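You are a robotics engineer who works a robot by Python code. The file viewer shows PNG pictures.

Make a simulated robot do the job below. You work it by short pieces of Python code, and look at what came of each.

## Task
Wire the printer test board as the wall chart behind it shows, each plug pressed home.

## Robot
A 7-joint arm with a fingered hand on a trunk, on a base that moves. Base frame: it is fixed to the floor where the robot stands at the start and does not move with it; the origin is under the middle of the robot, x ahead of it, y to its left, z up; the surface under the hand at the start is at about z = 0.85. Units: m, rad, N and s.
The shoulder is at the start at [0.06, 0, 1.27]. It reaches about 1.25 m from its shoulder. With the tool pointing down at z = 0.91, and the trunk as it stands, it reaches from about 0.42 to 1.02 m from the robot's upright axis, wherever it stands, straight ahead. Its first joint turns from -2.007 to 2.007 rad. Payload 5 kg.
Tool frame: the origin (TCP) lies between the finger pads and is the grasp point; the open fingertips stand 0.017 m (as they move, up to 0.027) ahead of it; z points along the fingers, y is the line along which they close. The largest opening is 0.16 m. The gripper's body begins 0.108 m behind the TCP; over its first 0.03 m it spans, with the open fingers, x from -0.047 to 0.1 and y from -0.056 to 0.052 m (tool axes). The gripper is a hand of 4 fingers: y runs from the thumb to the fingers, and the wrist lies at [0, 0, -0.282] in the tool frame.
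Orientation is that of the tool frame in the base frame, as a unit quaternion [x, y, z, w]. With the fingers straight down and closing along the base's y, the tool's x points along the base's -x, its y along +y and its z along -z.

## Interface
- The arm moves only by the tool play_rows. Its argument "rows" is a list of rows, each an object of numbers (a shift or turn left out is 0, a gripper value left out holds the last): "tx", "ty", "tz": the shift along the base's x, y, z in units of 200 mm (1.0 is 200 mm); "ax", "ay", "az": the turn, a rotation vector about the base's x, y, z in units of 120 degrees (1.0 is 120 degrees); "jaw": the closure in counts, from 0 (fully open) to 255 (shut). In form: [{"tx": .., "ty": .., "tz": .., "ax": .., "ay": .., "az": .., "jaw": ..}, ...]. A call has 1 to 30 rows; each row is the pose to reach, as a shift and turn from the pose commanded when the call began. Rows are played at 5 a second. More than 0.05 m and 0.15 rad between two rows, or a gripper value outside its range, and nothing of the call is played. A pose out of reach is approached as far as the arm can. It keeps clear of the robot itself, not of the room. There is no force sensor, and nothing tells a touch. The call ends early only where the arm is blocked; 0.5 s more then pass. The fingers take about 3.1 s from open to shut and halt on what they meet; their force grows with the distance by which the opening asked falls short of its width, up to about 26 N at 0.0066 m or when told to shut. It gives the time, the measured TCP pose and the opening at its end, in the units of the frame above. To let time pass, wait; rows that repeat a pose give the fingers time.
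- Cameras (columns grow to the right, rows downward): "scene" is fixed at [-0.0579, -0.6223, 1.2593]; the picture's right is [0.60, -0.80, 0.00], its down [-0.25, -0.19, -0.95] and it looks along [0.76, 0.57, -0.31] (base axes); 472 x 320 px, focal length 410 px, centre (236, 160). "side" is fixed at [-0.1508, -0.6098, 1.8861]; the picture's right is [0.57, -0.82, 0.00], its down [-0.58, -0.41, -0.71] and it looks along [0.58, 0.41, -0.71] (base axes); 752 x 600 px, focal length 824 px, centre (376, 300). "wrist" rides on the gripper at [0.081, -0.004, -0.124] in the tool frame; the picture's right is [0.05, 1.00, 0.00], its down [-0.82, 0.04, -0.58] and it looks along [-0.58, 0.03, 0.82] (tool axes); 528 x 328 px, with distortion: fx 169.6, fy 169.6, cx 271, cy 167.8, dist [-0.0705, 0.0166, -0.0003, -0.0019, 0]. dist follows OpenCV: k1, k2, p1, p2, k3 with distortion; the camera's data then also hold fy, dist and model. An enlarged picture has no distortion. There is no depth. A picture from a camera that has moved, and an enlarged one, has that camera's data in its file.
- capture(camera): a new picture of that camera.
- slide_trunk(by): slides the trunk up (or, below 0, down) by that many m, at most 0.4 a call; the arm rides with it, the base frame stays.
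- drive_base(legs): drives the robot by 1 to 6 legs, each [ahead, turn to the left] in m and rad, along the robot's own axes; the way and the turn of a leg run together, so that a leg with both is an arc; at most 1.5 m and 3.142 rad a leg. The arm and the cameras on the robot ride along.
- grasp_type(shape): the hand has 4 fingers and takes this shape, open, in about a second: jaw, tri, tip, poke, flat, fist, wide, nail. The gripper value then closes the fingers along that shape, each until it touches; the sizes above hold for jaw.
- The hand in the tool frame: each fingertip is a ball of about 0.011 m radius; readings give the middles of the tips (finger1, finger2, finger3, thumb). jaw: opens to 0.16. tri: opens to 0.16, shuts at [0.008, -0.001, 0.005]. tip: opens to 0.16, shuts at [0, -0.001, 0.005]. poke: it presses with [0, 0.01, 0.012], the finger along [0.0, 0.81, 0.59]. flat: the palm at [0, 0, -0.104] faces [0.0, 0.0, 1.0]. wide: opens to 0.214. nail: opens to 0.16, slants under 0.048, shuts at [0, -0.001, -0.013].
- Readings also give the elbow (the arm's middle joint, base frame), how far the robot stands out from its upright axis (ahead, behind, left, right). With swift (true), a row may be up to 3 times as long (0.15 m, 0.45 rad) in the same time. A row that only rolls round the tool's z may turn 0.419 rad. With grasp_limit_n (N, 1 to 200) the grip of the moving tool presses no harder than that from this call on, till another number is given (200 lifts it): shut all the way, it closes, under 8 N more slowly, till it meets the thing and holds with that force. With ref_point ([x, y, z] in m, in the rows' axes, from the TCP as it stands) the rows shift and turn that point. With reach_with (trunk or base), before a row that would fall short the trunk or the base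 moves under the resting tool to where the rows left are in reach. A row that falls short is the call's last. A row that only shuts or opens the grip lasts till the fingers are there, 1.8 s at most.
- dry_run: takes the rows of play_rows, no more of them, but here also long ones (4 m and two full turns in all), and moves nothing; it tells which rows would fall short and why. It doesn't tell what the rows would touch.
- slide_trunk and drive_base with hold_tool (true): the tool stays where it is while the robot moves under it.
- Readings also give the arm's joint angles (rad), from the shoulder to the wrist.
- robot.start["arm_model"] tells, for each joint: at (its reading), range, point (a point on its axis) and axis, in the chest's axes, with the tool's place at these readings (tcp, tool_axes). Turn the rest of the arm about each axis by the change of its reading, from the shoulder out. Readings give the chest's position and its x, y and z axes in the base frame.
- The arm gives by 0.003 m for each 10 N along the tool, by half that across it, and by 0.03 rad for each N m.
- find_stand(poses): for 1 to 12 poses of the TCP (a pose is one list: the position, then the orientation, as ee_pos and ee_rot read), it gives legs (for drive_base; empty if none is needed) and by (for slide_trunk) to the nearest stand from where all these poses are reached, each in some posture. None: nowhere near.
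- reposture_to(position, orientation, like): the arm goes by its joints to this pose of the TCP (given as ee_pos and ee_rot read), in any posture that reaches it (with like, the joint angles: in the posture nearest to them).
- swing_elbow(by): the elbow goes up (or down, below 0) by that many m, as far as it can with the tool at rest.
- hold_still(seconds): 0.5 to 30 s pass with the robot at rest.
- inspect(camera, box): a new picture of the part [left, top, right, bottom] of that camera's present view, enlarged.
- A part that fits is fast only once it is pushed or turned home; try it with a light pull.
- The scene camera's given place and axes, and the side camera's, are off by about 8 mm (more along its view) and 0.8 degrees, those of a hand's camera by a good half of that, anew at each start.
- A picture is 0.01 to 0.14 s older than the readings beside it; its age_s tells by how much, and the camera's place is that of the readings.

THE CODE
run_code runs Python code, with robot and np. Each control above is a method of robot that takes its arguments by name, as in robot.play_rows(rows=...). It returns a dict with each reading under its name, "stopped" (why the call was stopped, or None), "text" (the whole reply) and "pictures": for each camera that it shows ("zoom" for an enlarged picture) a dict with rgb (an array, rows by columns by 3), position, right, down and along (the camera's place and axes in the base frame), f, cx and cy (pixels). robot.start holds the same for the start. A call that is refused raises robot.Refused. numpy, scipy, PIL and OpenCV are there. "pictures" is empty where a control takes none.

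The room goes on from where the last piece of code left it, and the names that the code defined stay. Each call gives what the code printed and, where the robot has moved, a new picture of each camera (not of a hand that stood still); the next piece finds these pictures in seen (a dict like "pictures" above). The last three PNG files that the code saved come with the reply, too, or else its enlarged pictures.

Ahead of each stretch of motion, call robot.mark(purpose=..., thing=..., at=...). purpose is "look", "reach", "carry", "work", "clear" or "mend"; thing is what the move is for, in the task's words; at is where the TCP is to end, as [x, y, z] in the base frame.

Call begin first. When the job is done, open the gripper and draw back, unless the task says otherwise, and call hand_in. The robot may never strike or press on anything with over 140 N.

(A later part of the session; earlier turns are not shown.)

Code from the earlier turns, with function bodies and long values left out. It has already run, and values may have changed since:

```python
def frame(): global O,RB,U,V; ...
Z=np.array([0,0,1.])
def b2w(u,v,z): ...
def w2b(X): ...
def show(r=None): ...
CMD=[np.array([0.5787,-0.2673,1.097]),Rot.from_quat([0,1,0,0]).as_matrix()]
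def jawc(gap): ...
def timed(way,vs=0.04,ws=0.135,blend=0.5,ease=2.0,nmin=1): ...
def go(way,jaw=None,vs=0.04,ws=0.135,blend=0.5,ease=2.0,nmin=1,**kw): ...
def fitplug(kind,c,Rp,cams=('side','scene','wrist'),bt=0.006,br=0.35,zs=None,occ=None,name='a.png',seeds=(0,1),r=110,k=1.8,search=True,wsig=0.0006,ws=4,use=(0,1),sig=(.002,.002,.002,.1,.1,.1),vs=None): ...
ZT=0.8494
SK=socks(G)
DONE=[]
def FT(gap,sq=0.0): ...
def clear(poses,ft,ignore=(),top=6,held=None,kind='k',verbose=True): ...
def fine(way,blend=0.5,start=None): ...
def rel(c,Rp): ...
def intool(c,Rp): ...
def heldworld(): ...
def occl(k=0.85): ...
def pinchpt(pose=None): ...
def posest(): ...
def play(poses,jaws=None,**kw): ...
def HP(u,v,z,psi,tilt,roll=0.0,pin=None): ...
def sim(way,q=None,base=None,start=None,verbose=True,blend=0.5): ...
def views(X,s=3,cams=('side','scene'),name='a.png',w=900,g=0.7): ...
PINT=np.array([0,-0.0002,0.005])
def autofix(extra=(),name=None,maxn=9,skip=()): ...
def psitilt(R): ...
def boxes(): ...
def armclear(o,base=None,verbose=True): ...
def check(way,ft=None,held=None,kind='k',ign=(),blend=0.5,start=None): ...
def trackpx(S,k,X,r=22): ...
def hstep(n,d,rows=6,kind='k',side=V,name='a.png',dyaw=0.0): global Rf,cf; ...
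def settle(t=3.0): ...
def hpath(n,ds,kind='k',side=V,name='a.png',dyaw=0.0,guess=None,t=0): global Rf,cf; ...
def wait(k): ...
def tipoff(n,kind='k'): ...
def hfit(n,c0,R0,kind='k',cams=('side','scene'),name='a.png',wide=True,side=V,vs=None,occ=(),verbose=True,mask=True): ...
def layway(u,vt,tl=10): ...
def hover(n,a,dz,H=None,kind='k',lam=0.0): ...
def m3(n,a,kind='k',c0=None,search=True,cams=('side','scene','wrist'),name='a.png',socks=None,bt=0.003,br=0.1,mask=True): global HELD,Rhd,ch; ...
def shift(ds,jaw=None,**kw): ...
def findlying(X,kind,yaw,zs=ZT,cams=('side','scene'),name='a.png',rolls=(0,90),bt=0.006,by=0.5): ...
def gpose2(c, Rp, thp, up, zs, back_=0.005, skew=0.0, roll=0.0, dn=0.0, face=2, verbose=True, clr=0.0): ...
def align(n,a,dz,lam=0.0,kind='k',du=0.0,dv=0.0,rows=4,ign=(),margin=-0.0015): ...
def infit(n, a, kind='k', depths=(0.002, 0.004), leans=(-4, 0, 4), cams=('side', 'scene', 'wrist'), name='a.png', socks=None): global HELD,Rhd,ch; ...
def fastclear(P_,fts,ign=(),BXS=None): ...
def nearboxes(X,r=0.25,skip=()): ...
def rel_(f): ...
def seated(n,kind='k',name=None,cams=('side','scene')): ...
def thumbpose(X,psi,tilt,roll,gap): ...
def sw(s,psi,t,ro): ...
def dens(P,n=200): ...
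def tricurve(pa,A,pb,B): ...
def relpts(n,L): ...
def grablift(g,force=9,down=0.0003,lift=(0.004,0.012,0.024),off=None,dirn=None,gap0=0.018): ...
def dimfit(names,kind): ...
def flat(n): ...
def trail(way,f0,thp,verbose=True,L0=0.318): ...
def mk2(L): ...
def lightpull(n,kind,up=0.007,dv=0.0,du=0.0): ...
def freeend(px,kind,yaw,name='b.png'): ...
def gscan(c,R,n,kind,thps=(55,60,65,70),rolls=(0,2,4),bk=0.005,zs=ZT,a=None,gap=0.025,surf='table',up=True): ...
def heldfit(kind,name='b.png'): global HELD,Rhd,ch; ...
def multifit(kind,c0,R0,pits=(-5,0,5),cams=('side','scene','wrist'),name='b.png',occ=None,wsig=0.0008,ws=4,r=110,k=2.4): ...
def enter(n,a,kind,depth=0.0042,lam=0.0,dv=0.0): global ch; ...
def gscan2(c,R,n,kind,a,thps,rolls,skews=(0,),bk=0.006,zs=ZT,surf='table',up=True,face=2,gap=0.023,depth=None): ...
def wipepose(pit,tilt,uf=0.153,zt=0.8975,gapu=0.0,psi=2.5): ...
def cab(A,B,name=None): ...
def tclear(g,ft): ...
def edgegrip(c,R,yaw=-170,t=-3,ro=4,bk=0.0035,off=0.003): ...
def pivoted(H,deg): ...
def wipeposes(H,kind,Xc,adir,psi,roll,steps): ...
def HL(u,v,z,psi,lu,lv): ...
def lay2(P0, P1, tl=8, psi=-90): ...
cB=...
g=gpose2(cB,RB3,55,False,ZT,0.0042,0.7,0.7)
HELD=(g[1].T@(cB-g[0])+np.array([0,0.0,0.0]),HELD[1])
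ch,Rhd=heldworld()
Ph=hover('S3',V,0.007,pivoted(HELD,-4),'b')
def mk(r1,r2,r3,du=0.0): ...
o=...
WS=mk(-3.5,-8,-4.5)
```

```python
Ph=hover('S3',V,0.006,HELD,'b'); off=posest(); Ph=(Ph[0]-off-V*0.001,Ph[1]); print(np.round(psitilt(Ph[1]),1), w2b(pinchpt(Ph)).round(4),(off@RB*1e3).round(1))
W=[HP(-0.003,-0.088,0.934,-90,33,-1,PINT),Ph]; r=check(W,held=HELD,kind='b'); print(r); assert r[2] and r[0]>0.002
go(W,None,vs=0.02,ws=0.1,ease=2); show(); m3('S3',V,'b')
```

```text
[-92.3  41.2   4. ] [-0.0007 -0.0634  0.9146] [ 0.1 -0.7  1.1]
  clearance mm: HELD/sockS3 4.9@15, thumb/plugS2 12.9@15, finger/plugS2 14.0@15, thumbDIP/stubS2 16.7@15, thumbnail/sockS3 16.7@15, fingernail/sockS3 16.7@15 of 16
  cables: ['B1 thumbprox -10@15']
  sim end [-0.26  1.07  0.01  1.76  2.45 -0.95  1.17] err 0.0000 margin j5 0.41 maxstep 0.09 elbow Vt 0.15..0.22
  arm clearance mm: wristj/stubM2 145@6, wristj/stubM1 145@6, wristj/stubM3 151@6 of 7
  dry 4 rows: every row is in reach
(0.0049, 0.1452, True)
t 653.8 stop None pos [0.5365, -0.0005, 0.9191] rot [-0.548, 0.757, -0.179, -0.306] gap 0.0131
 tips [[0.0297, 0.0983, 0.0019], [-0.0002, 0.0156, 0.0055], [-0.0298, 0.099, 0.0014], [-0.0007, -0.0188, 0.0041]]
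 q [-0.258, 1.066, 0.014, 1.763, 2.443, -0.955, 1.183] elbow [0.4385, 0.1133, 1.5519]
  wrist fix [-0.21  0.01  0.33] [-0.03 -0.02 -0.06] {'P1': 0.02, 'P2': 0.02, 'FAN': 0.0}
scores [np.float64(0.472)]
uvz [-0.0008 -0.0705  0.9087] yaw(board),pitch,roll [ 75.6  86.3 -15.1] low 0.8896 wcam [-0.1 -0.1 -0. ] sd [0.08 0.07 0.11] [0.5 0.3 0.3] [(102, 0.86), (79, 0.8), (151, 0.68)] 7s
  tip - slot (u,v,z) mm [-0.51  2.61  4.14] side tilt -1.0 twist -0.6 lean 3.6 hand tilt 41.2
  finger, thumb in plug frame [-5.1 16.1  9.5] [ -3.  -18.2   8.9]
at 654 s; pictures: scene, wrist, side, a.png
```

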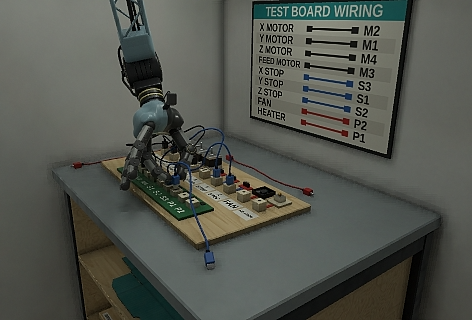

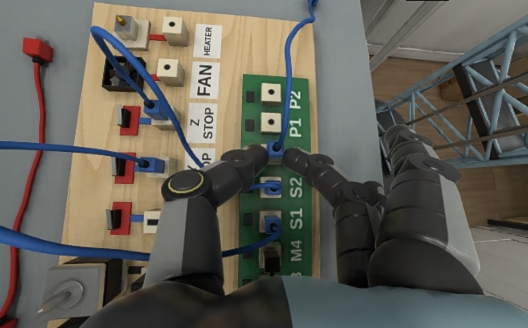

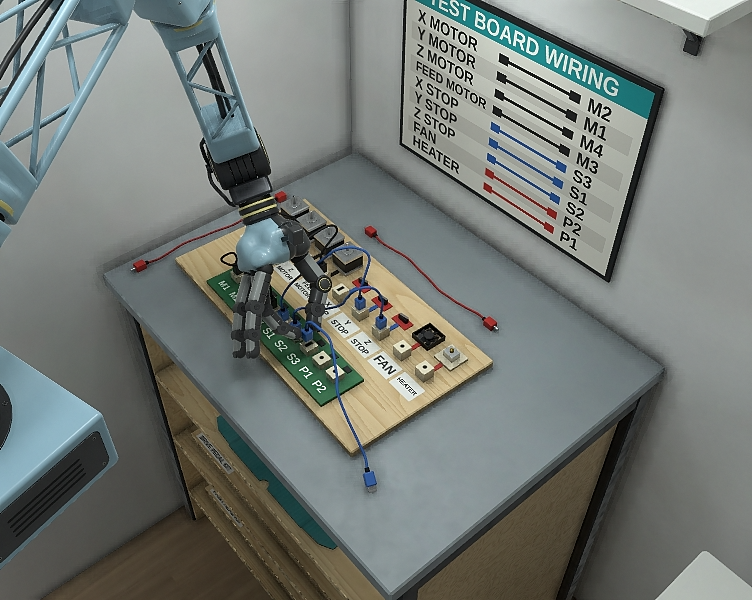

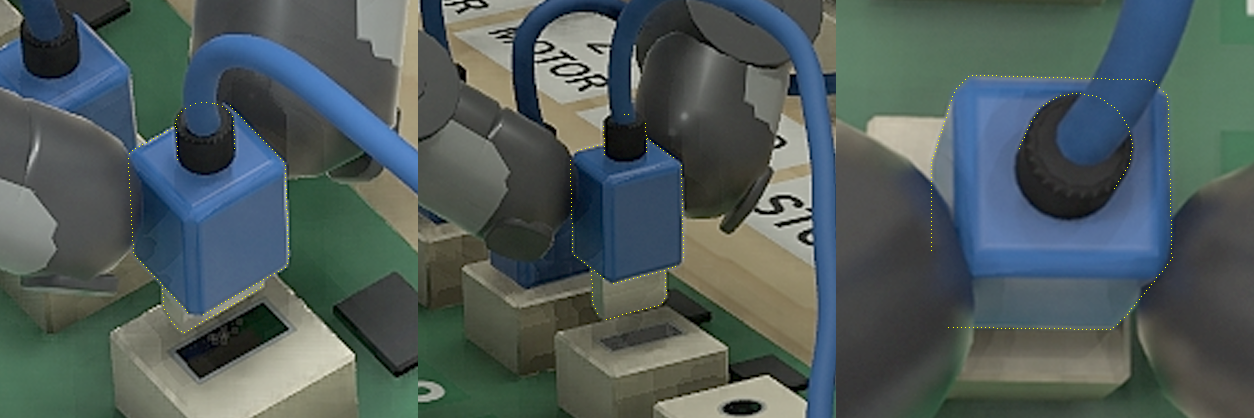

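```python
enter('S3',V,'b',depth=0.0042,lam=2.5,dv=0.0003)
```

```text
clearance mm: thumb/sockS3 7.3@6, fingernail/sockS3 8.4@6, thumb/plugS2 10.5@0 of 7
t 655.9 stop None pos [0.5367, -0.0023, 0.9112] rot [-0.544, 0.754, -0.178, -0.321] gap 0.0128
 tips [[0.0301, 0.1076, -0.0024], [-0.0002, 0.0156, 0.0055], [-0.0299, 0.1072, -0.0009], [0.0, -0.0179, 0.0032]]
 q [-0.257, 1.096, 0.017, 1.728, 2.454, -0.99, 1.173] elbow [0.4439, 0.1176, 1.5405]
  wrist fix [ 0.21 -0.04  0.02] [ 0.    0.02 -0.03] {'P1': 0.01, 'P2': 0.01}
  tip - slot (u,v,z) mm [ 0.45  0.19 -2.48] side tilt -0.6 twist -1.0 lean 1.3 hand tilt 42.3
   [(83, 0.76), (61, 0.8), (147, 0.71)] [216, 215, 215, 214, 214, 212]
  finger, thumb in plug frame [-4.7 15.9  9.4] [ -3.4 -17.6   8.5]
at 656 s; pictures: scene, wrist, side, a.png
```

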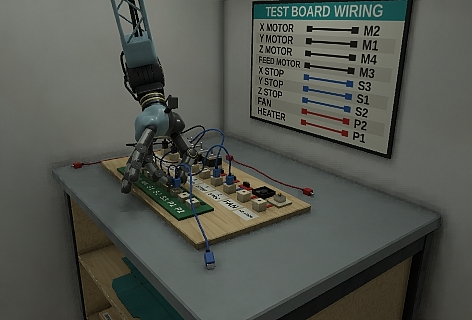

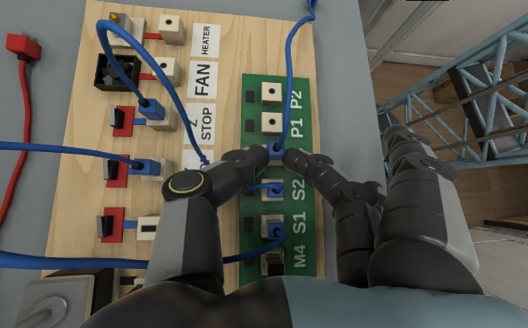

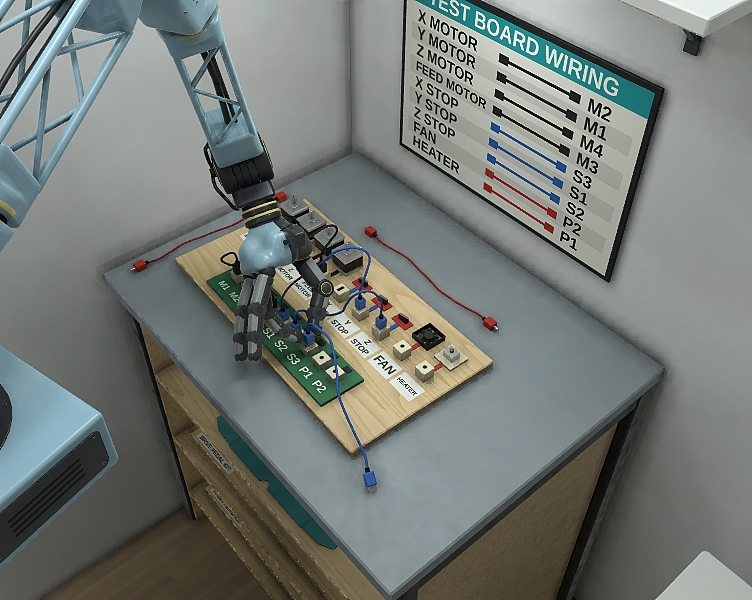

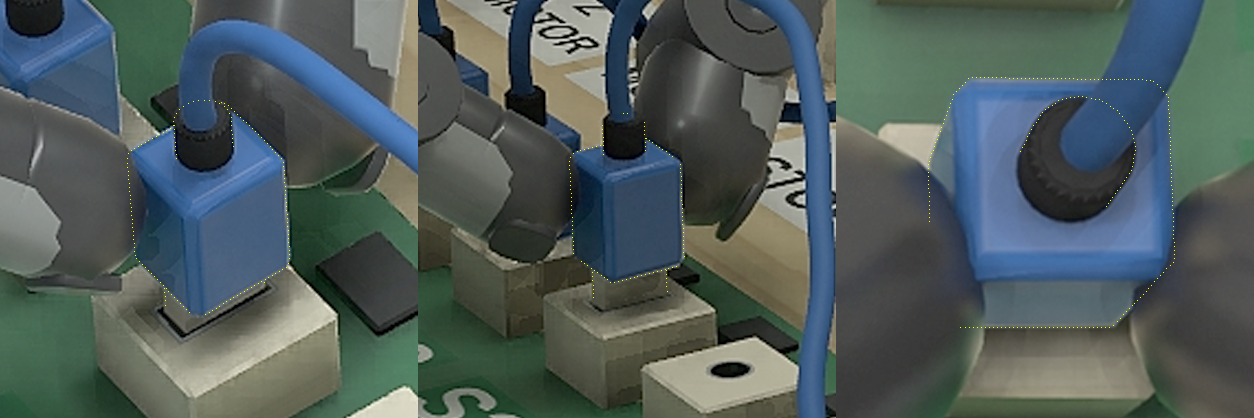

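```python
robot.mark(purpose='work',thing='press blue plug into S3',at=(CMD[0]-Z*0.009).tolist())
shift([(0,-0.2,-0.6),(0,-0.5,-1.8),(0,-0.8,-3.3),(0,-1.0,-4.6),(0,-1.0,-5.2)],255,grasp_limit_n=13); show()
infit('S3',V,'b',depths=(0.004,0.006),leans=(-3,0,3))
```

```text
t 657.5 stop None pos [0.5361, -0.0026, 0.9083] rot [-0.544, 0.754, -0.178, -0.321] gap 0.012
 tips [[0.0289, 0.0942, 0.004], [-0.0001, 0.015, 0.0064], [-0.0301, 0.0953, 0.0042], [0.0007, -0.0169, 0.0032]]
 q [-0.255, 1.1, 0.016, 1.726, 2.45, -0.986, 1.175] elbow [0.442, 0.1181, 1.5393]
  wrist fix [ 0.35 -0.06  0.1 ] [-0.    0.03 -0.  ] {'P1': 0.01, 'P2': 0.01}
  tip - slot (u,v,z) mm [ 0.29  0.02 -4.23] side tilt -0.8 twist -0.9 lean 2.9 hand tilt 42.3
   [(72, 0.92), (54, 0.94), (137, 0.72)] [215, 215, 215, 212, 177, 143]
  finger, thumb in plug frame [-3.1 15.4  8.2] [ -2.9 -16.7   7.7]
at 657 s; pictures: scene, wrist, side, a.png
```

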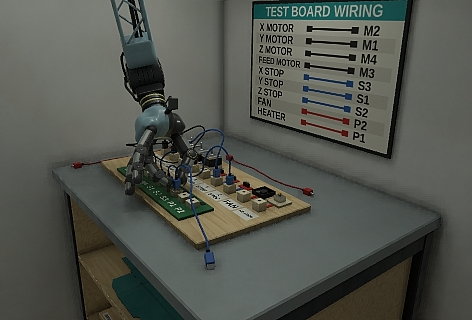

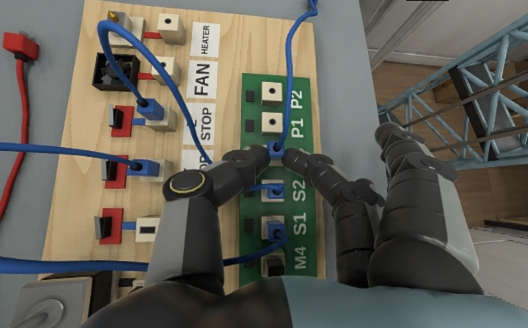

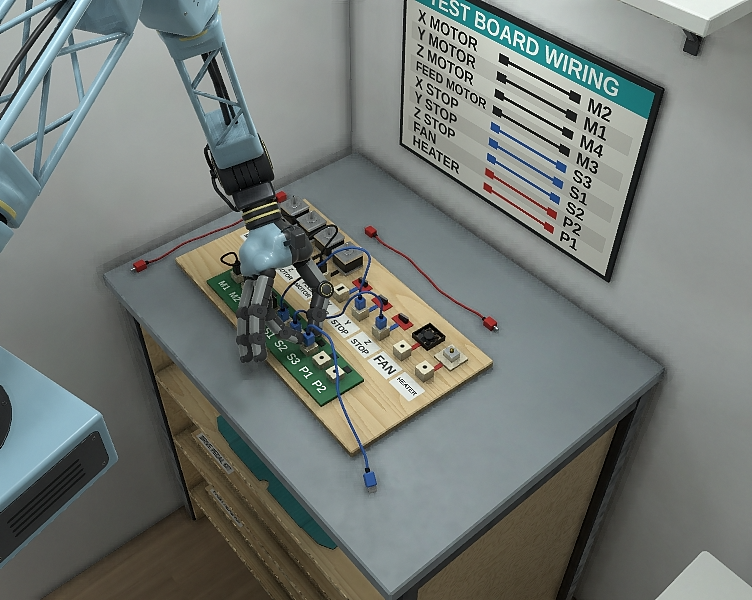

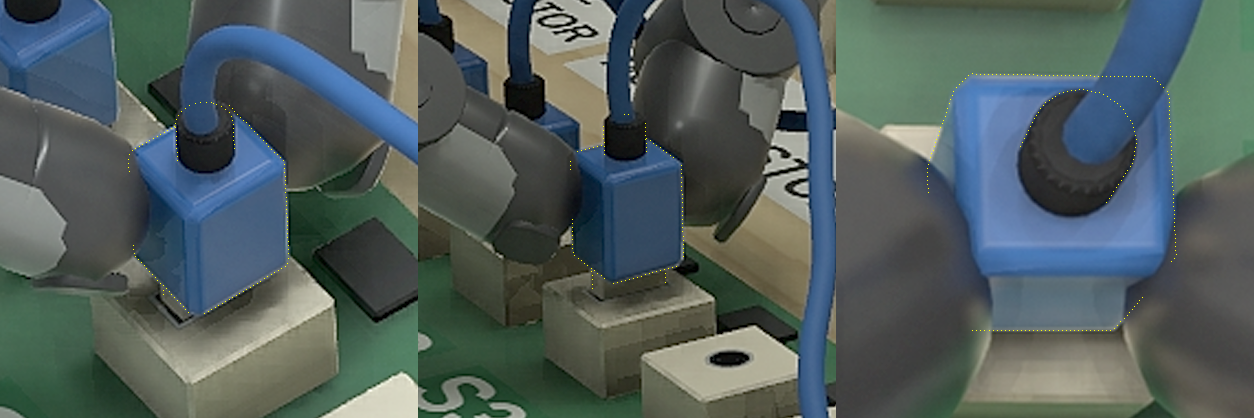

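```python
shift([(0.1,0.3,-0.5),(0.2,0.6,-1.8),(0.3,0.7,-3.6),(0.3,0.6,-5.3),(0.3,0.5,-6.6)],255,grasp_limit_n=19); show()
infit('S3',V,'b',depths=(0.006,0.0085),leans=(-3,0,3))
```

```text
t 658.6 stop None pos [0.5367, -0.0032, 0.9033] rot [-0.544, 0.754, -0.178, -0.321] gap 0.0121
 tips [[0.0289, 0.0942, 0.004], [-0.0001, 0.015, 0.0064], [-0.0301, 0.0953, 0.0042], [0.0, -0.0158, 0.0032]]
 q [-0.257, 1.112, 0.016, 1.719, 2.45, -0.986, 1.178] elbow [0.4448, 0.1188, 1.5297]
  wrist fix [0.04 0.39 0.58] [-0.05  0.02  0.09] {'P1': 0.02, 'XS': 0.01, 'P2': 0.01}
  tip - slot (u,v,z) mm [ 0.17  0.05 -9.3 ] side tilt -0.8 twist -1.5 lean 0.5 hand tilt 42.3
   [(70, 0.84), (48, 0.94), (138, 0.67)] [196, 196, 195, 195, 117, 114]
  finger, thumb in plug frame [-3.  15.   8.3] [ -2.5 -16.    8. ]
at 659 s; pictures: scene, wrist, side, a.png
```

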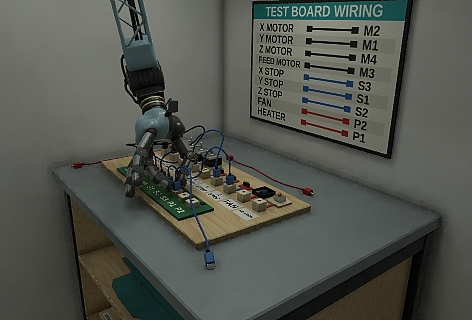

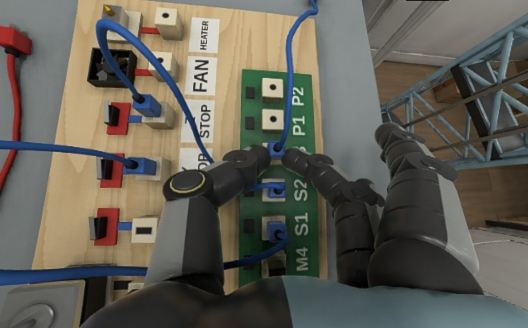

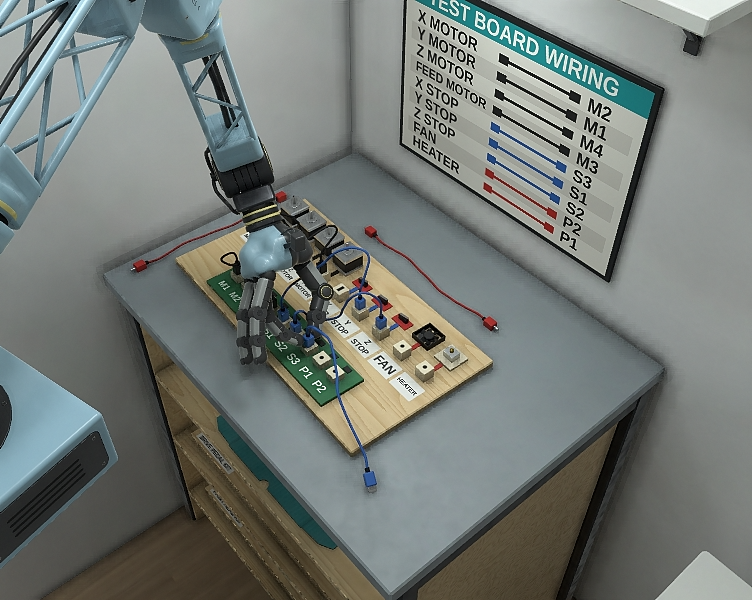

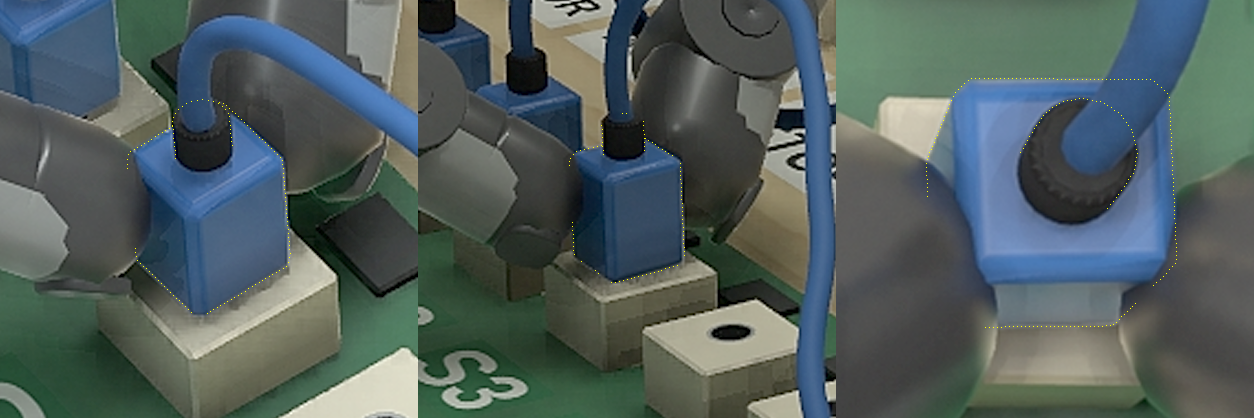

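```python
lightpull('S3','b',up=0.007,dv=0.0003); print(DONE)
c,R=freeend((370,478),'b',-105); print(w2b(c).round(4)); print((R.T@RB).round(2))
```

```text
t 660.0 stop None pos [0.5368, -0.002, 0.9059] rot [-0.544, 0.755, -0.177, -0.321] gap 0.0122
 tips [[0.0296, 0.1067, -0.0015], [-0.0003, 0.0168, 0.0058], [-0.0295, 0.1066, -0.0024], [0.0007, -0.0182, 0.0037]]
 q [-0.253, 1.105, 0.017, 1.724, 2.45, -0.986, 1.176] elbow [0.4426, 0.1179, 1.5376]
  S3   proud -0.2 mm, foot off [ 0.2 -0.3], top leans u -0.2 v -3.7 deg [(74, 0.8), (61, 0.85)]
['M2', 'XM', 'M1', 'YM', 'M4', 'M3', 'FM', 'S1', 'YS', 'ZM', 'S2', 'ZS', 'S3']
uvz [-0.0684 -0.3213  0.8612] yaw(board),pitch,roll [-111.5   25.8   -0.6] low 0.8510 wcam [0. 0. 0.] sd [0.16 0.14 0.21] [0.6 1.  0.3] [(134, 0.72), (97, 0.87)] 1s
  roll0 0 0.525
uvz [-0.0685 -0.3202  0.8609] yaw(board),pitch,roll [-113.6   30.7   73.3] low 0.8465 wcam [0. 0. 0.] sd [0.19 0.15 0.32] [1.  0.5 0.9] [(141, 0.66), (101, 0.5)] 1s
  roll0 90 0.417
uvz [-0.0683 -0.321   0.8611] yaw(board),pitch,roll [-111.3   27.1   -0.6] low 0.8508 wcam [0. 0. 0.] sd [0.17 0.15 0.2 ] [0.6 1.1 0.3] [(133, 0.69), (97, 0.84)] 1s
[-0.0683 -0.321   0.8611]
[[-0.32 -0.83 -0.46]
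 [ 0.93 -0.36 -0.01]
 [-0.16 -0.43  0.89]]
at 660 s; pictures: scene, wrist, side, a.png, b.png
```

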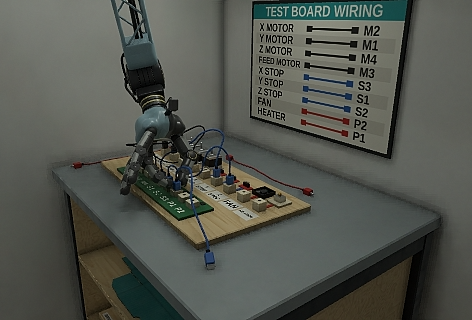

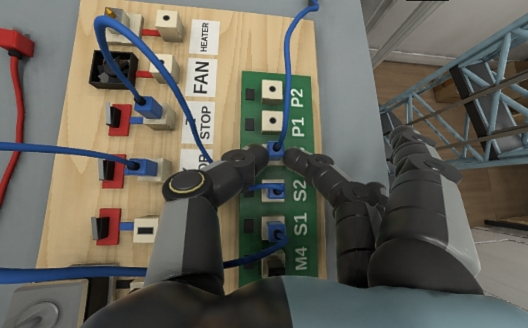

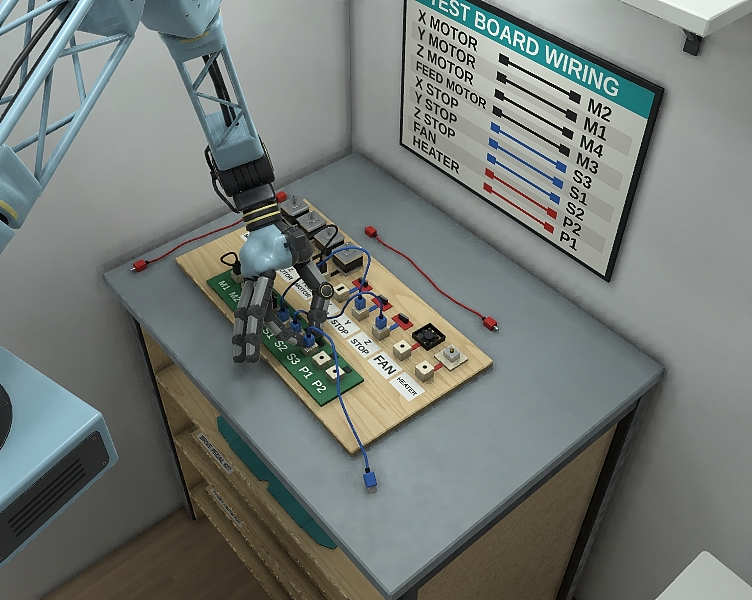

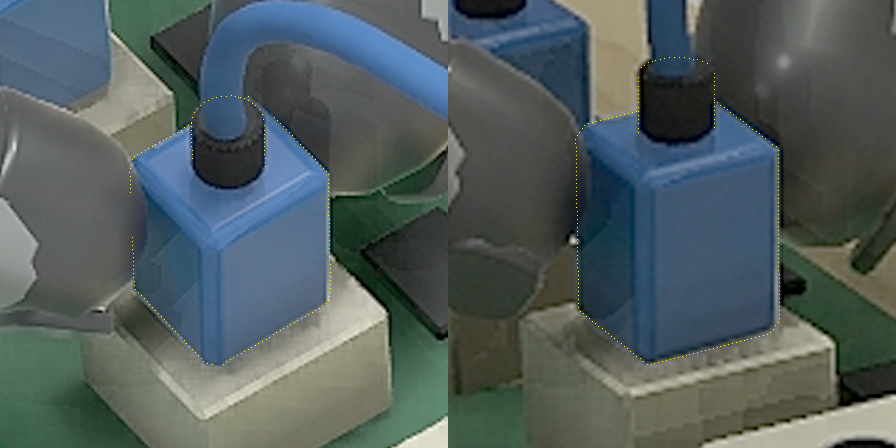

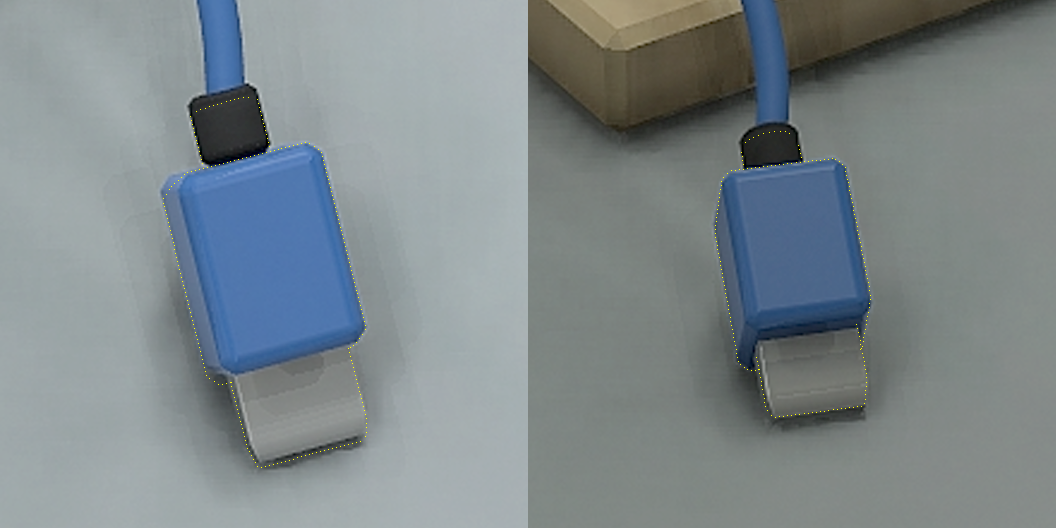

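```python
cB,RB3=c,R
gscan2(cB,RB3,'XS','b',V,(65,70,75,80,85,90),(0,3),up=True,bk=0.005,gap=0.025)
```

```text
65 0 0 off 1.3 [-111.   38.    1.] ['idle/table 6.0', 'fingerDIP/board 34.5', 'idle/pcb 64.2'] | sock [ 90. -25.   0.] idleDIP/motorFM -4.0
65 0 3 off 2.8 [-111.   38.    4.] ['idle/table 12.5', 'thumbDIP/board 35.4', 'idle/pcb 66.9'] | sock [ 93. -25.   1.] idle/motorFM -3.0
70 0 0 off 1.0 [-111.   43.    1.] ['idle/table 3.8', 'thumbDIP/board 31.9', 'palm/pcb 54.6'] | sock [ 90. -20.   0.] idleDIP/motorFM -1.0
70 0 3 off 2.6 [-111.   43.    4.] ['idle/table 9.9', 'thumbDIP/board 32.6', 'idle/pcb 57.8'] | sock [ 93. -20.   1.] idle/motorFM -0.4
75 0 0 off 0.6 [-111.   48.    1.] ['idle/table 0.7', 'thumbDIP/board 29.2', 'palm/pcb 43.0'] | sock [ 90. -15.   0.] idle/motorFM 1.4
75 0 3 off 2.2 [-111.   48.    4.] ['idle/table 7.6', 'thumbDIP/board 30.0', 'palm/pcb 46.3'] | sock [ 93. -15.   1.] idle/motorFM -0.0
80 0 0 off 0.2 [-111.   53.    1.] ['idle/table -3.0', 'thumbDIP/board 26.8', 'palm/pcb 31.2'] | sock [ 90. -10.   0.] idle/motorFM 2.2
80 0 3 off 1.8 [-111.   53.    4.] ['idle/table 4.3', 'thumbPIP/board 27.1', 'palm/pcb 34.5'] | sock [ 93. -10.   1.] idle/motorFM 1.0
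85 0 0 off 0.0 [-111.   58.    1.] ['idle/table -6.0', 'palm/pcb 19.6', 'idle/board 20.1'] | sock [90. -5.  0.] fingernail/sockXS 2.8
85 0 3 off 1.2 [-111.   58.    4.] ['idle/table 0.7', 'thumbPIP/board 21.4', 'palm/pcb 22.5'] | sock [93. -5.  1.] idle/motorFM 2.5
90 0 0 off 0.0 [-111.   63.    1.] ['idleDIP/table -7.6', 'wrist/stubS3 4.6', 'palm/pcb 8.1'] | sock [-90.  -0.   0.] idle/plugS2 2.6
90 0 3 off 0.6 [-111.   63.    4.] ['idle/table -2.6', 'wrist/stubS3 7.3', 'palm/pcb 10.3'] | sock [ 3. -0.  1.] fingernail/sockXS 3.1
at 660 s; pictures: none, as the robot has not moved
```

```python
g=gpose2(cB,RB3,82,True,ZT,0.005,0,4); pre=(g[0]+Z*0.022,g[1])
clear([g],FT(0.025),ignore=[('finger','table'),('thumb','table')]); clear([(g[0]+Z*0.012,g[1])],FT(0.012,0.8),ignore=[('finger','table'),('thumb','table')])
p0,R0=CMD[0].copy(),CMD[1].copy()
W=[(p0+Z*0.055-V*0.004,R0),HP(-0.02,-0.16,0.985,-98,44,3,PINT),HP(-0.062,-0.305,0.945,-110,53,5,PINT),pre]
r=check(W,FT(0.025)); print(r); assert r[2] and r[0]>0.001
robot.mark(purpose='clear',thing='S3 plug',at=W[0][0].tolist())
play([(p0,R0)],jawc(0.026))
robot.mark(purpose='reach',thing='blue plug for X STOP',at=pre[0].tolist())
go(W,jawc(0.026),vs=0.035,ws=0.12); show()
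autofix(maxn=4); cB,RB3=fitplug('b',cB,RB3,cams=('side','scene','wrist'),search=True,occ=occl(),name='b.png',sig=(.002,.002,.002,.1,.1,.1)); rel(cB,RB3); views(b2w(0.07,-0.02,0.95),3)
```

```text
pinch 15.9 over surface, 2.2 off axis psi,tilt,roll [-111.1   54.6    4.5]
  clearance mm: idle/table 5.4@0, idleDIP/table 8.5@0, idlePIP/table 22.5@0, thumbPIP/board 24.8@0, thumbprox/board 25.7@0, thumbmid/board 26.4@0 of 1
  clearance mm: idle/table 3.3@0, idleDIP/table 12.8@0, idlePIP/table 29.7@0 of 1
  clearance mm: finger/plugS3 5.3@0, thumb/plugS3 5.4@0, finger/stubS3 9.4@3, thumb/stubS3 9.7@3, thumb/sockS3 12.5@0, finger/sockS3 15.5@0 of 59
  cables: ['B1 thumbprox -13@0']
  sim end [-0.06  1.18 -0.17  1.88  2.42 -0.91  1.27] err 0.0000 margin j5 0.40 maxstep 0.04 elbow Vt 0.13..0.22
  arm clearance mm: wristj/stubS2 84@17, wristj/stubZS 92@17, wristj/stubYS 98@17 of 18
  dry 9 rows: every row is in reach
(0.0053, 0.0843, True)
t 664.3 stop None pos [0.3974, -0.225, 0.89] rot [-0.403, 0.789, -0.171, -0.431] gap 0.0261
 tips [[0.0297, 0.1211, -0.0115], [-0.0001, 0.0234, 0.0068], [-0.0297, 0.1248, -0.0148], [-0.0002, -0.0255, 0.0044]]
 q [-0.066, 1.182, -0.178, 1.885, 2.424, -0.904, 1.262] elbow [0.4708, 0.0234, 1.5015]
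  no socket for wrist fix
scores [np.float64(0.565), np.float64(0.566)]
uvz [-0.0686 -0.324   0.8596] yaw(board),pitch,roll [-111.    23.9    0. ] low 0.8497 wcam [-0.7  0.3 -0.3] sd [0.13 0.11 0.19] [0.5 0.8 0.3] [(119, 0.87), (94, 0.84), (87, 0.83)] 14s
  finger, thumb in plug frame [-14.5 -25.6  22.6] [-15.5  23.2  19.4]
at 664 s; pictures: scene, wrist, side, b.png, a.png
```

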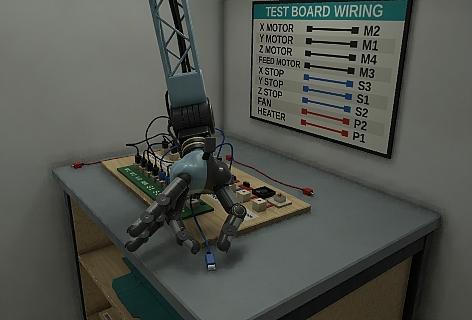

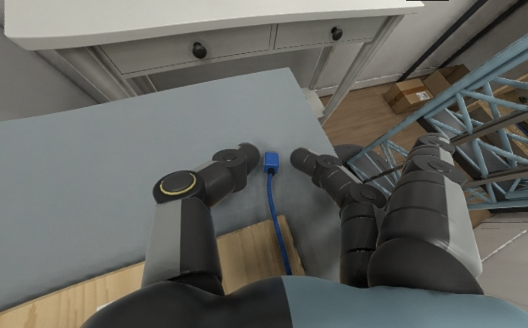

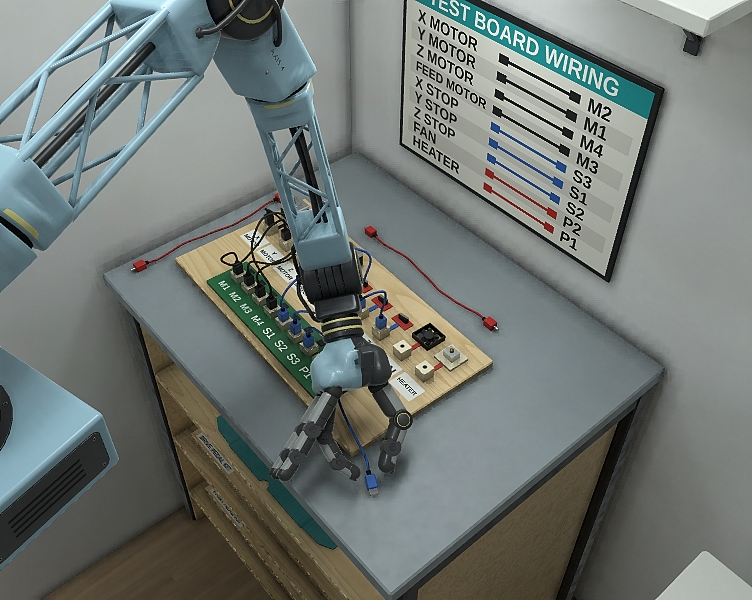

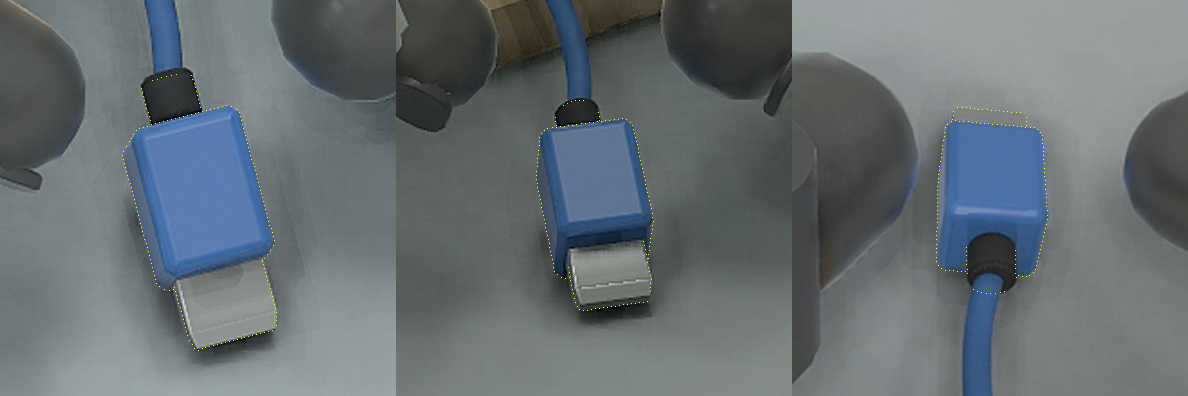

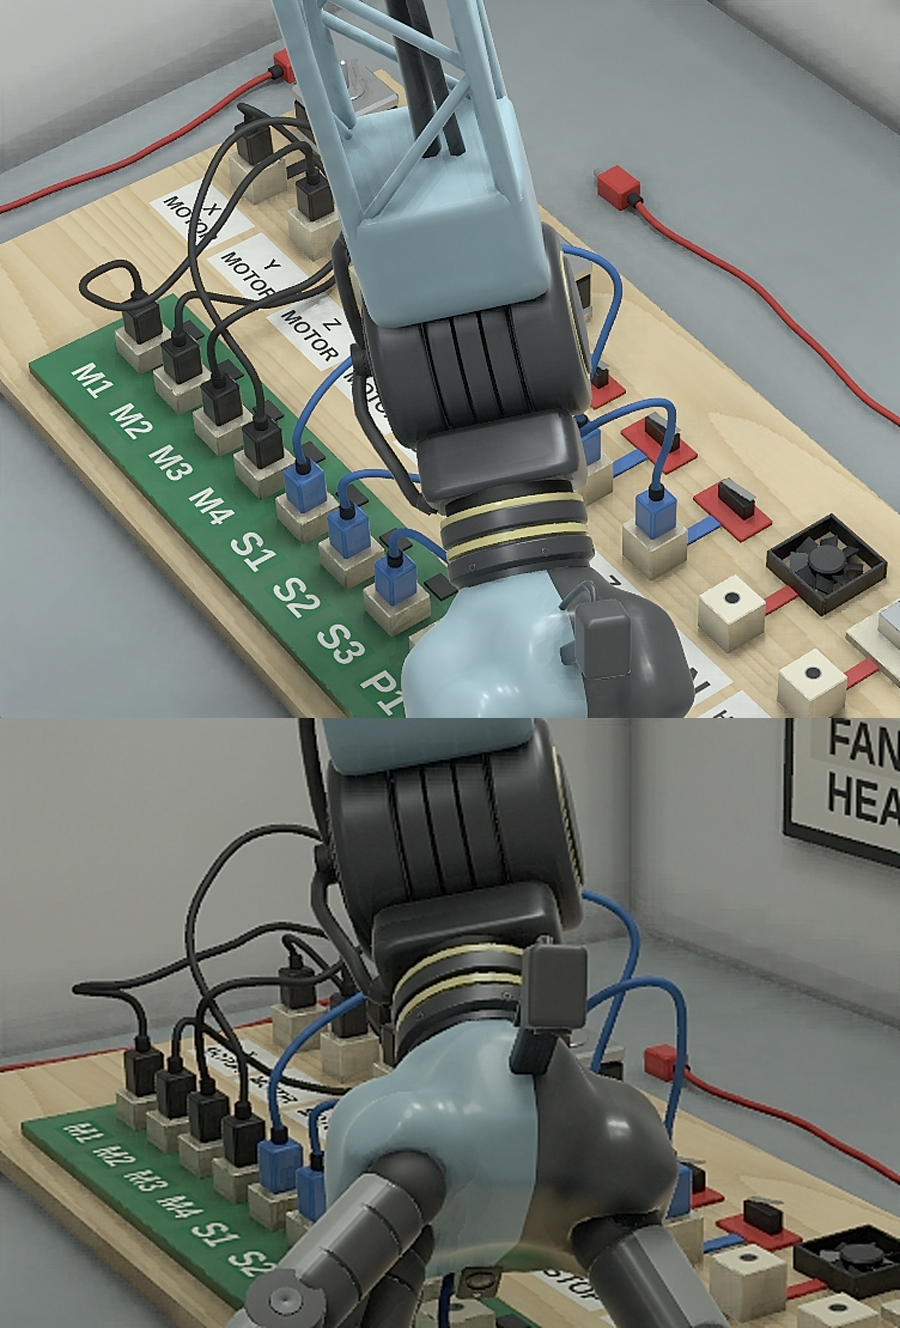

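```python
g=gpose2(cB,RB3,81,True,ZT,0.0055,0,4.5); clear([g],FT(0.025),ignore=[('finger','table'),('thumb','table')])
Pm=timed([tuple(CMD),(g[0]-posest()+Z*0.016,g[1])],0.01,0.05,ease=0)
robot.mark(purpose='reach',thing='blue plug for X STOP',at=g[0].tolist())
grablift(g,force=8.5,lift=(0.006,0.018,0.034))
HELD=(g[1].T@(cB-g[0]),g[1].T@RB3); heldfit('b','a.png'); print('thetap',np.degrees(np.arcsin(HELD[1][2,0])),HELD[1][:,0])
```

```text
pinch 15.6 over surface, 3.5 off axis psi,tilt,roll [-111.1   56.8    4.5]
  clearance mm: idle/table 3.7@0, idleDIP/table 6.2@0, idlePIP/table 19.3@0, thumbPIP/board 24.1@0, thumbprox/board 24.3@0, palm/board 24.7@0 of 1
  off [-0.6 -0.9 -0.7]
  at grasp rel. plan [1.  0.8 1.5] in tool [ 0.7 -0.5 -1.7]
t 668.0 stop None pos [0.3987, -0.2261, 0.9039] rot [-0.399, 0.782, -0.177, -0.445] gap 0.0112
 tips [[0.03, 0.0997, 0.0034], [-0.0008, 0.0152, 0.0054], [-0.0292, 0.1022, 0.0014], [-0.0001, -0.0183, 0.0041]]
 q [-0.072, 1.171, -0.178, 1.885, 2.421, -0.944, 1.26] elbow [0.4691, 0.027, 1.5034]
scores [np.float64(0.462)]
uvz [-0.0681 -0.3252  0.8944] yaw(board),pitch,roll [-105.6   29.5    0.9] low 0.8839 wcam [-0.4 -0.2 -0. ] sd [0.2  0.15 0.34] [0.8 0.9 0.3] [(144, 0.54), (91, 0.32), (70, 0.43)] 13s
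uvz [-0.0681 -0.3251  0.8944] yaw(board),pitch,roll [-105.    30.8    1.3] low 0.8836 wcam [-0.5 -0.1  0. ] sd [0.23 0.17 0.36] [0.8 0.7 0.3] [(128, 0.5), (91, 0.34), (82, 0.54)] 3s
  finger, thumb in plug frame [ -9.7 -15.3   0.7] [-6.6 18.1  0.2]
thetap 82.13339681358654 [ 0.0435 -0.1298  0.9906]
at 668 s; pictures: scene, wrist, side, a.png
```

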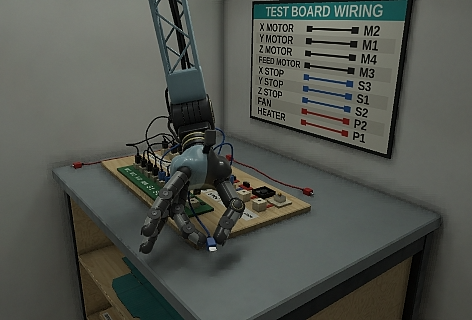

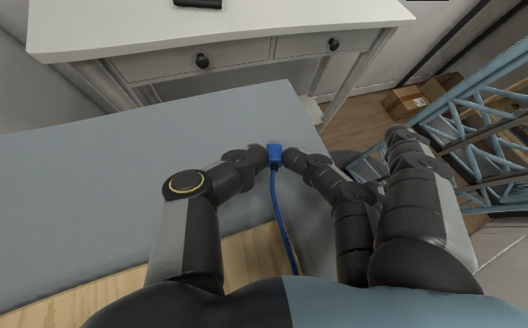

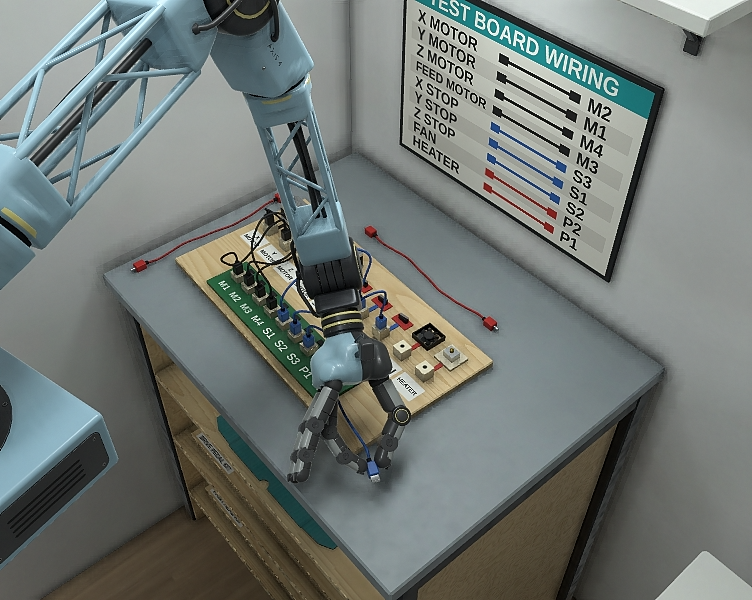

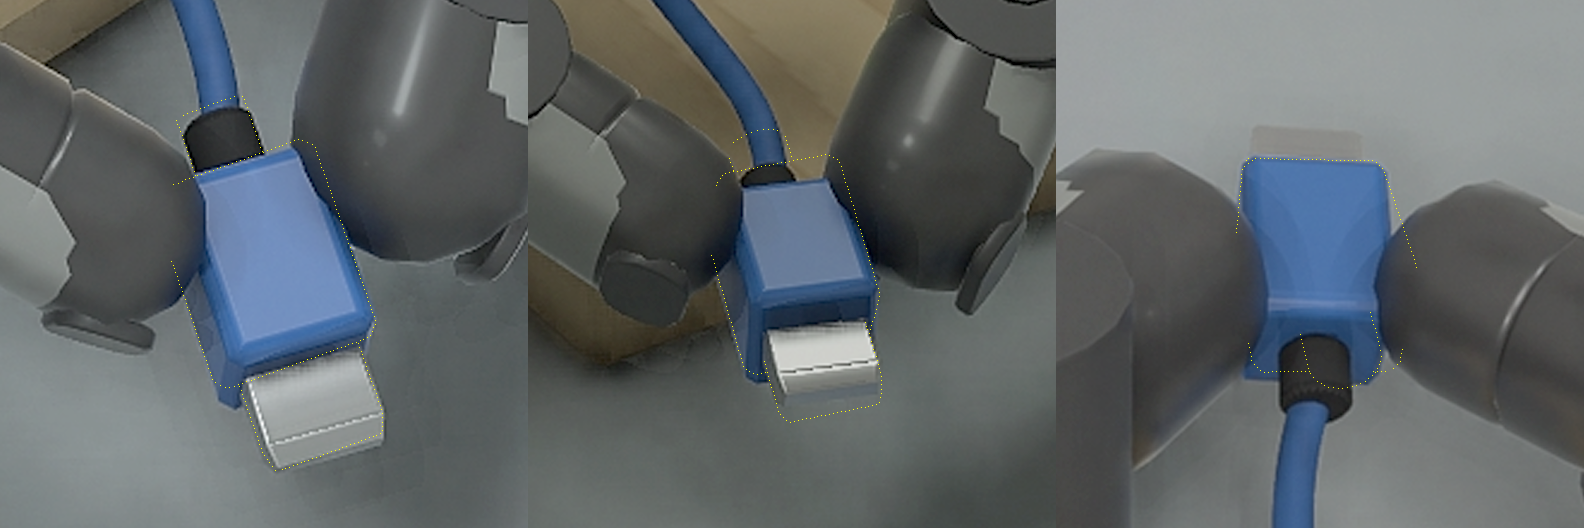

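```python
c0=cB+Z*0.034; r_=multifit('b',c0,RB3,(-12,-6,0),('side','scene','wrist')); print(r_)
```

```text
  uvz [-0.068  -0.3256  0.8927] ypr [-109.2    7.2   -1. ] [(114, 0.64), (78, 0.65), (97, 0.52)] [174, 170, 125] wcam [-0.1 -0.5 -0.8]
(array([ 0.3917, -0.2336,  0.8927]), array([[-0.5901,  0.8051, -0.0604],
       [-0.7975, -0.5929, -0.1117],
       [-0.1258, -0.0177,  0.9919]]))
at 668 s; pictures: b.png
```

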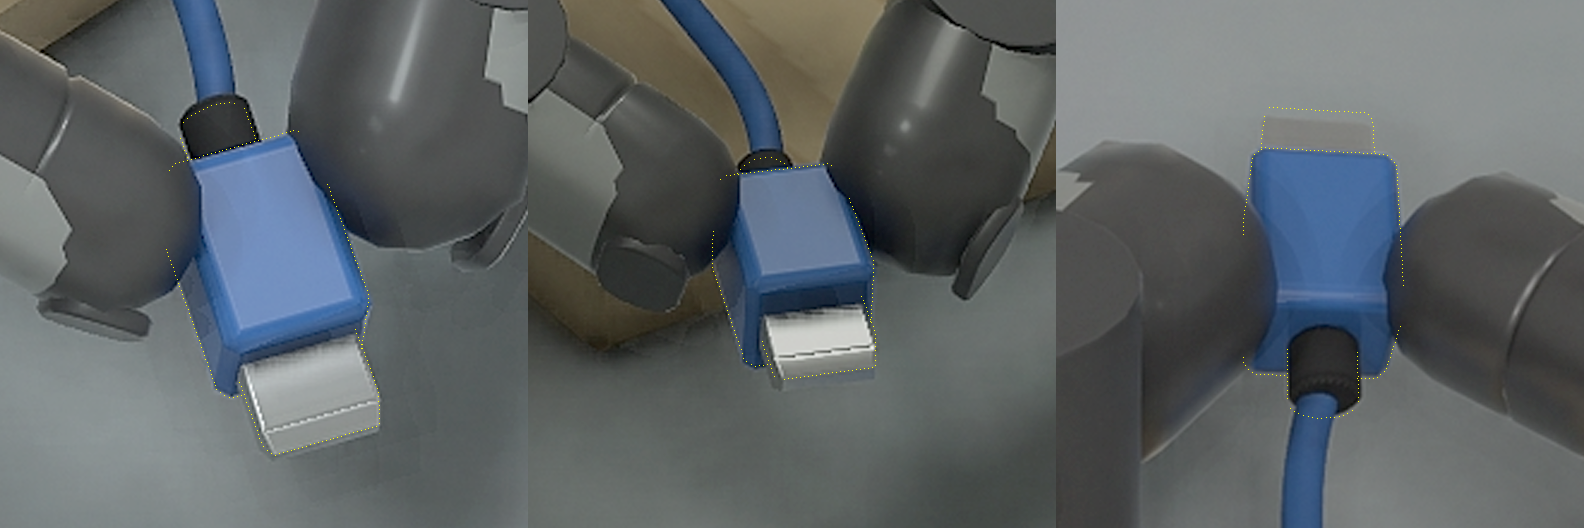

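```python
ch,Rhd=r_; rel(ch,Rhd); HELD=intool(ch,Rhd); print('thetap',np.degrees(np.arcsin(HELD[1][2,0])),HELD[1][:,0])
WX=[HP(-0.05,-0.30,0.97,-103,40,3,PINT),HP(0.05,-0.275,1.04,-65,22,0,PINT),HP(0.145,-0.19,1.075,-15,8,0,PINT),HP(0.165,-0.08,1.085,40,-3,0,PINT),HP(0.125,0.0,1.06,88,-8,2,PINT)]
print(check(WX,held=HELD,kind='b')); o=sim(WX,verbose=False); print(o[::6,:7].round(2))
A=SK['S3']+Z*0.026; print([round(float(np.linalg.norm(p+R@PINT-A)),3) for p,R in fine(WX,0.5)[::14]])
```

```text
finger, thumb in plug frame [ -8.3 -16.2   5.8] [-7.8 17.3  5.1]
thetap 63.912355371962164 [ 0.4379 -0.0405  0.8981]
  clearance mm:  of 127
  cables: []
  sim end [ 0.53  1.    0.91  1.74  2.06 -1.05 -1.95] err 0.0000 margin j4 0.40 maxstep 0.10 elbow Vt -0.14..0.14
  arm clearance mm: fore/shelf 36@40, wristj/stubS2 115@0, wristj/stubZS 124@0 of 54
  dry 28 rows: every row is in reach
(0.03, 0.0365, True)
[[-0.06  1.11 -0.17  1.94  2.4  -0.89  1.25]
 [ 0.    0.82 -0.14  2.13  2.24 -0.63  1.08]
 [ 0.11  0.68 -0.08  2.16  2.1  -0.46  0.78]
 [ 0.35  0.63  0.15  2.11  2.15 -0.41  0.26]
 [ 0.58  0.68  0.44  1.99  2.27 -0.51 -0.3 ]
 [ 0.69  0.78  0.65  1.87  2.32 -0.68 -0.77]
 [ 0.69  0.87  0.78  1.76  2.31 -0.85 -1.15]
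 [ 0.64  0.94  0.85  1.69  2.26 -0.98 -1.48]
 [ 0.58  0.98  0.89  1.7   2.16 -1.03 -1.74]]
[0.255, 0.238, 0.236, 0.238, 0.239, 0.24, 0.237, 0.231, 0.219, 0.207]
at 668 s; pictures: scene, wrist, side
```

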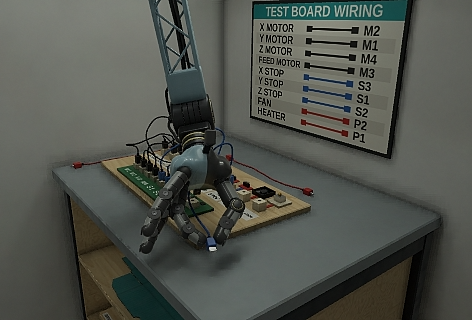

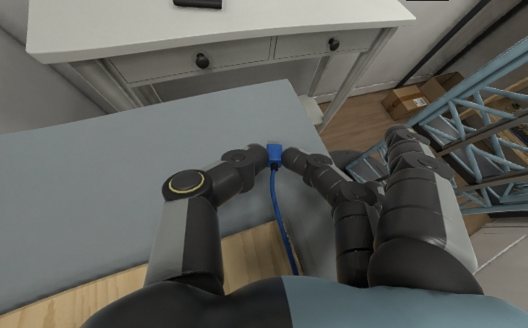

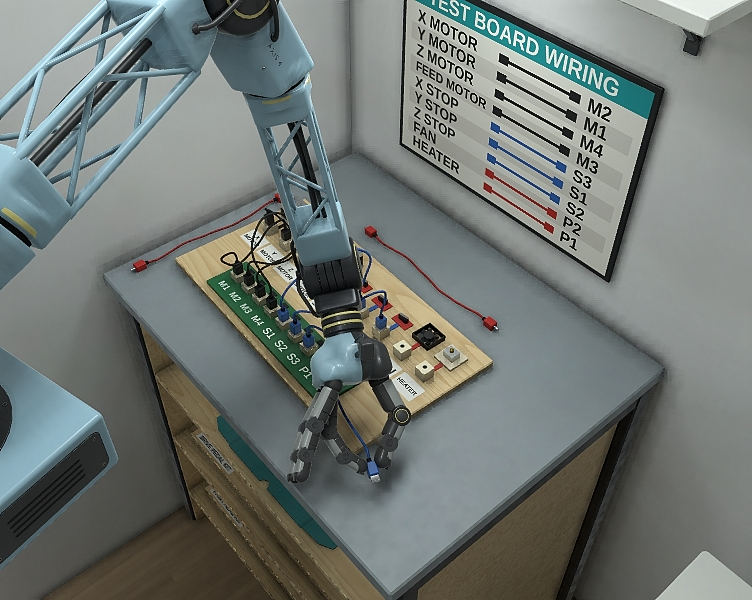

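```python
WX=[HP(-0.05,-0.285,0.955,-103,42,3,PINT),HP(0.03,-0.24,1.01,-65,24,0,PINT),HP(0.10,-0.165,1.05,-15,10,0,PINT),HP(0.13,-0.075,1.062,40,-2,0,PINT),HP(0.12,0.004,1.052,88,-8,2,PINT)]
r=check(WX,held=HELD,kind='b'); print(r); assert r[2] and r[1]>0.03
print([round(float(np.linalg.norm(p+R@PINT-A)),3) for p,R in fine(WX,0.5)[::14]])
robot.mark(purpose='carry',thing='blue plug to X STOP',at=WX[-1][0].tolist())
go(WX,255,vs=0.035,ws=0.135,ease=2.5,grasp_limit_n=7.5); show(); views(b2w(0.08,-0.02,0.98),2.6)
```

```text
clearance mm: idle/table 30.0@0 of 126
  cables: []
  sim end [ 0.52  1.    0.9   1.74  2.05 -1.04 -1.93] err 0.0000 margin j4 0.37 maxstep 0.10 elbow Vt -0.14..0.14
  arm clearance mm: fore/shelf 65@45, wristj/stubS2 111@0, wristj/stubZS 123@0 of 54
  dry 28 rows: every row is in reach
(0.03, 0.0653, True)
[0.253, 0.215, 0.198, 0.19, 0.188, 0.19, 0.191, 0.194, 0.195]
t 675.8 stop None pos [0.6704, 0.0257, 1.0568] rot [0.815, 0.575, -0.049, 0.052] gap 0.0107
 tips [[0.0298, 0.0992, 0.003], [-0.0008, 0.0152, 0.0054], [-0.0301, 0.0943, 0.0061], [-0.0001, -0.0183, 0.0041]]
 q [0.522, 1.005, 0.906, 1.74, 2.061, -1.042, -1.932] elbow [0.3859, -0.1863, 1.5935]
at 676 s; pictures: scene, wrist, side, a.png
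```

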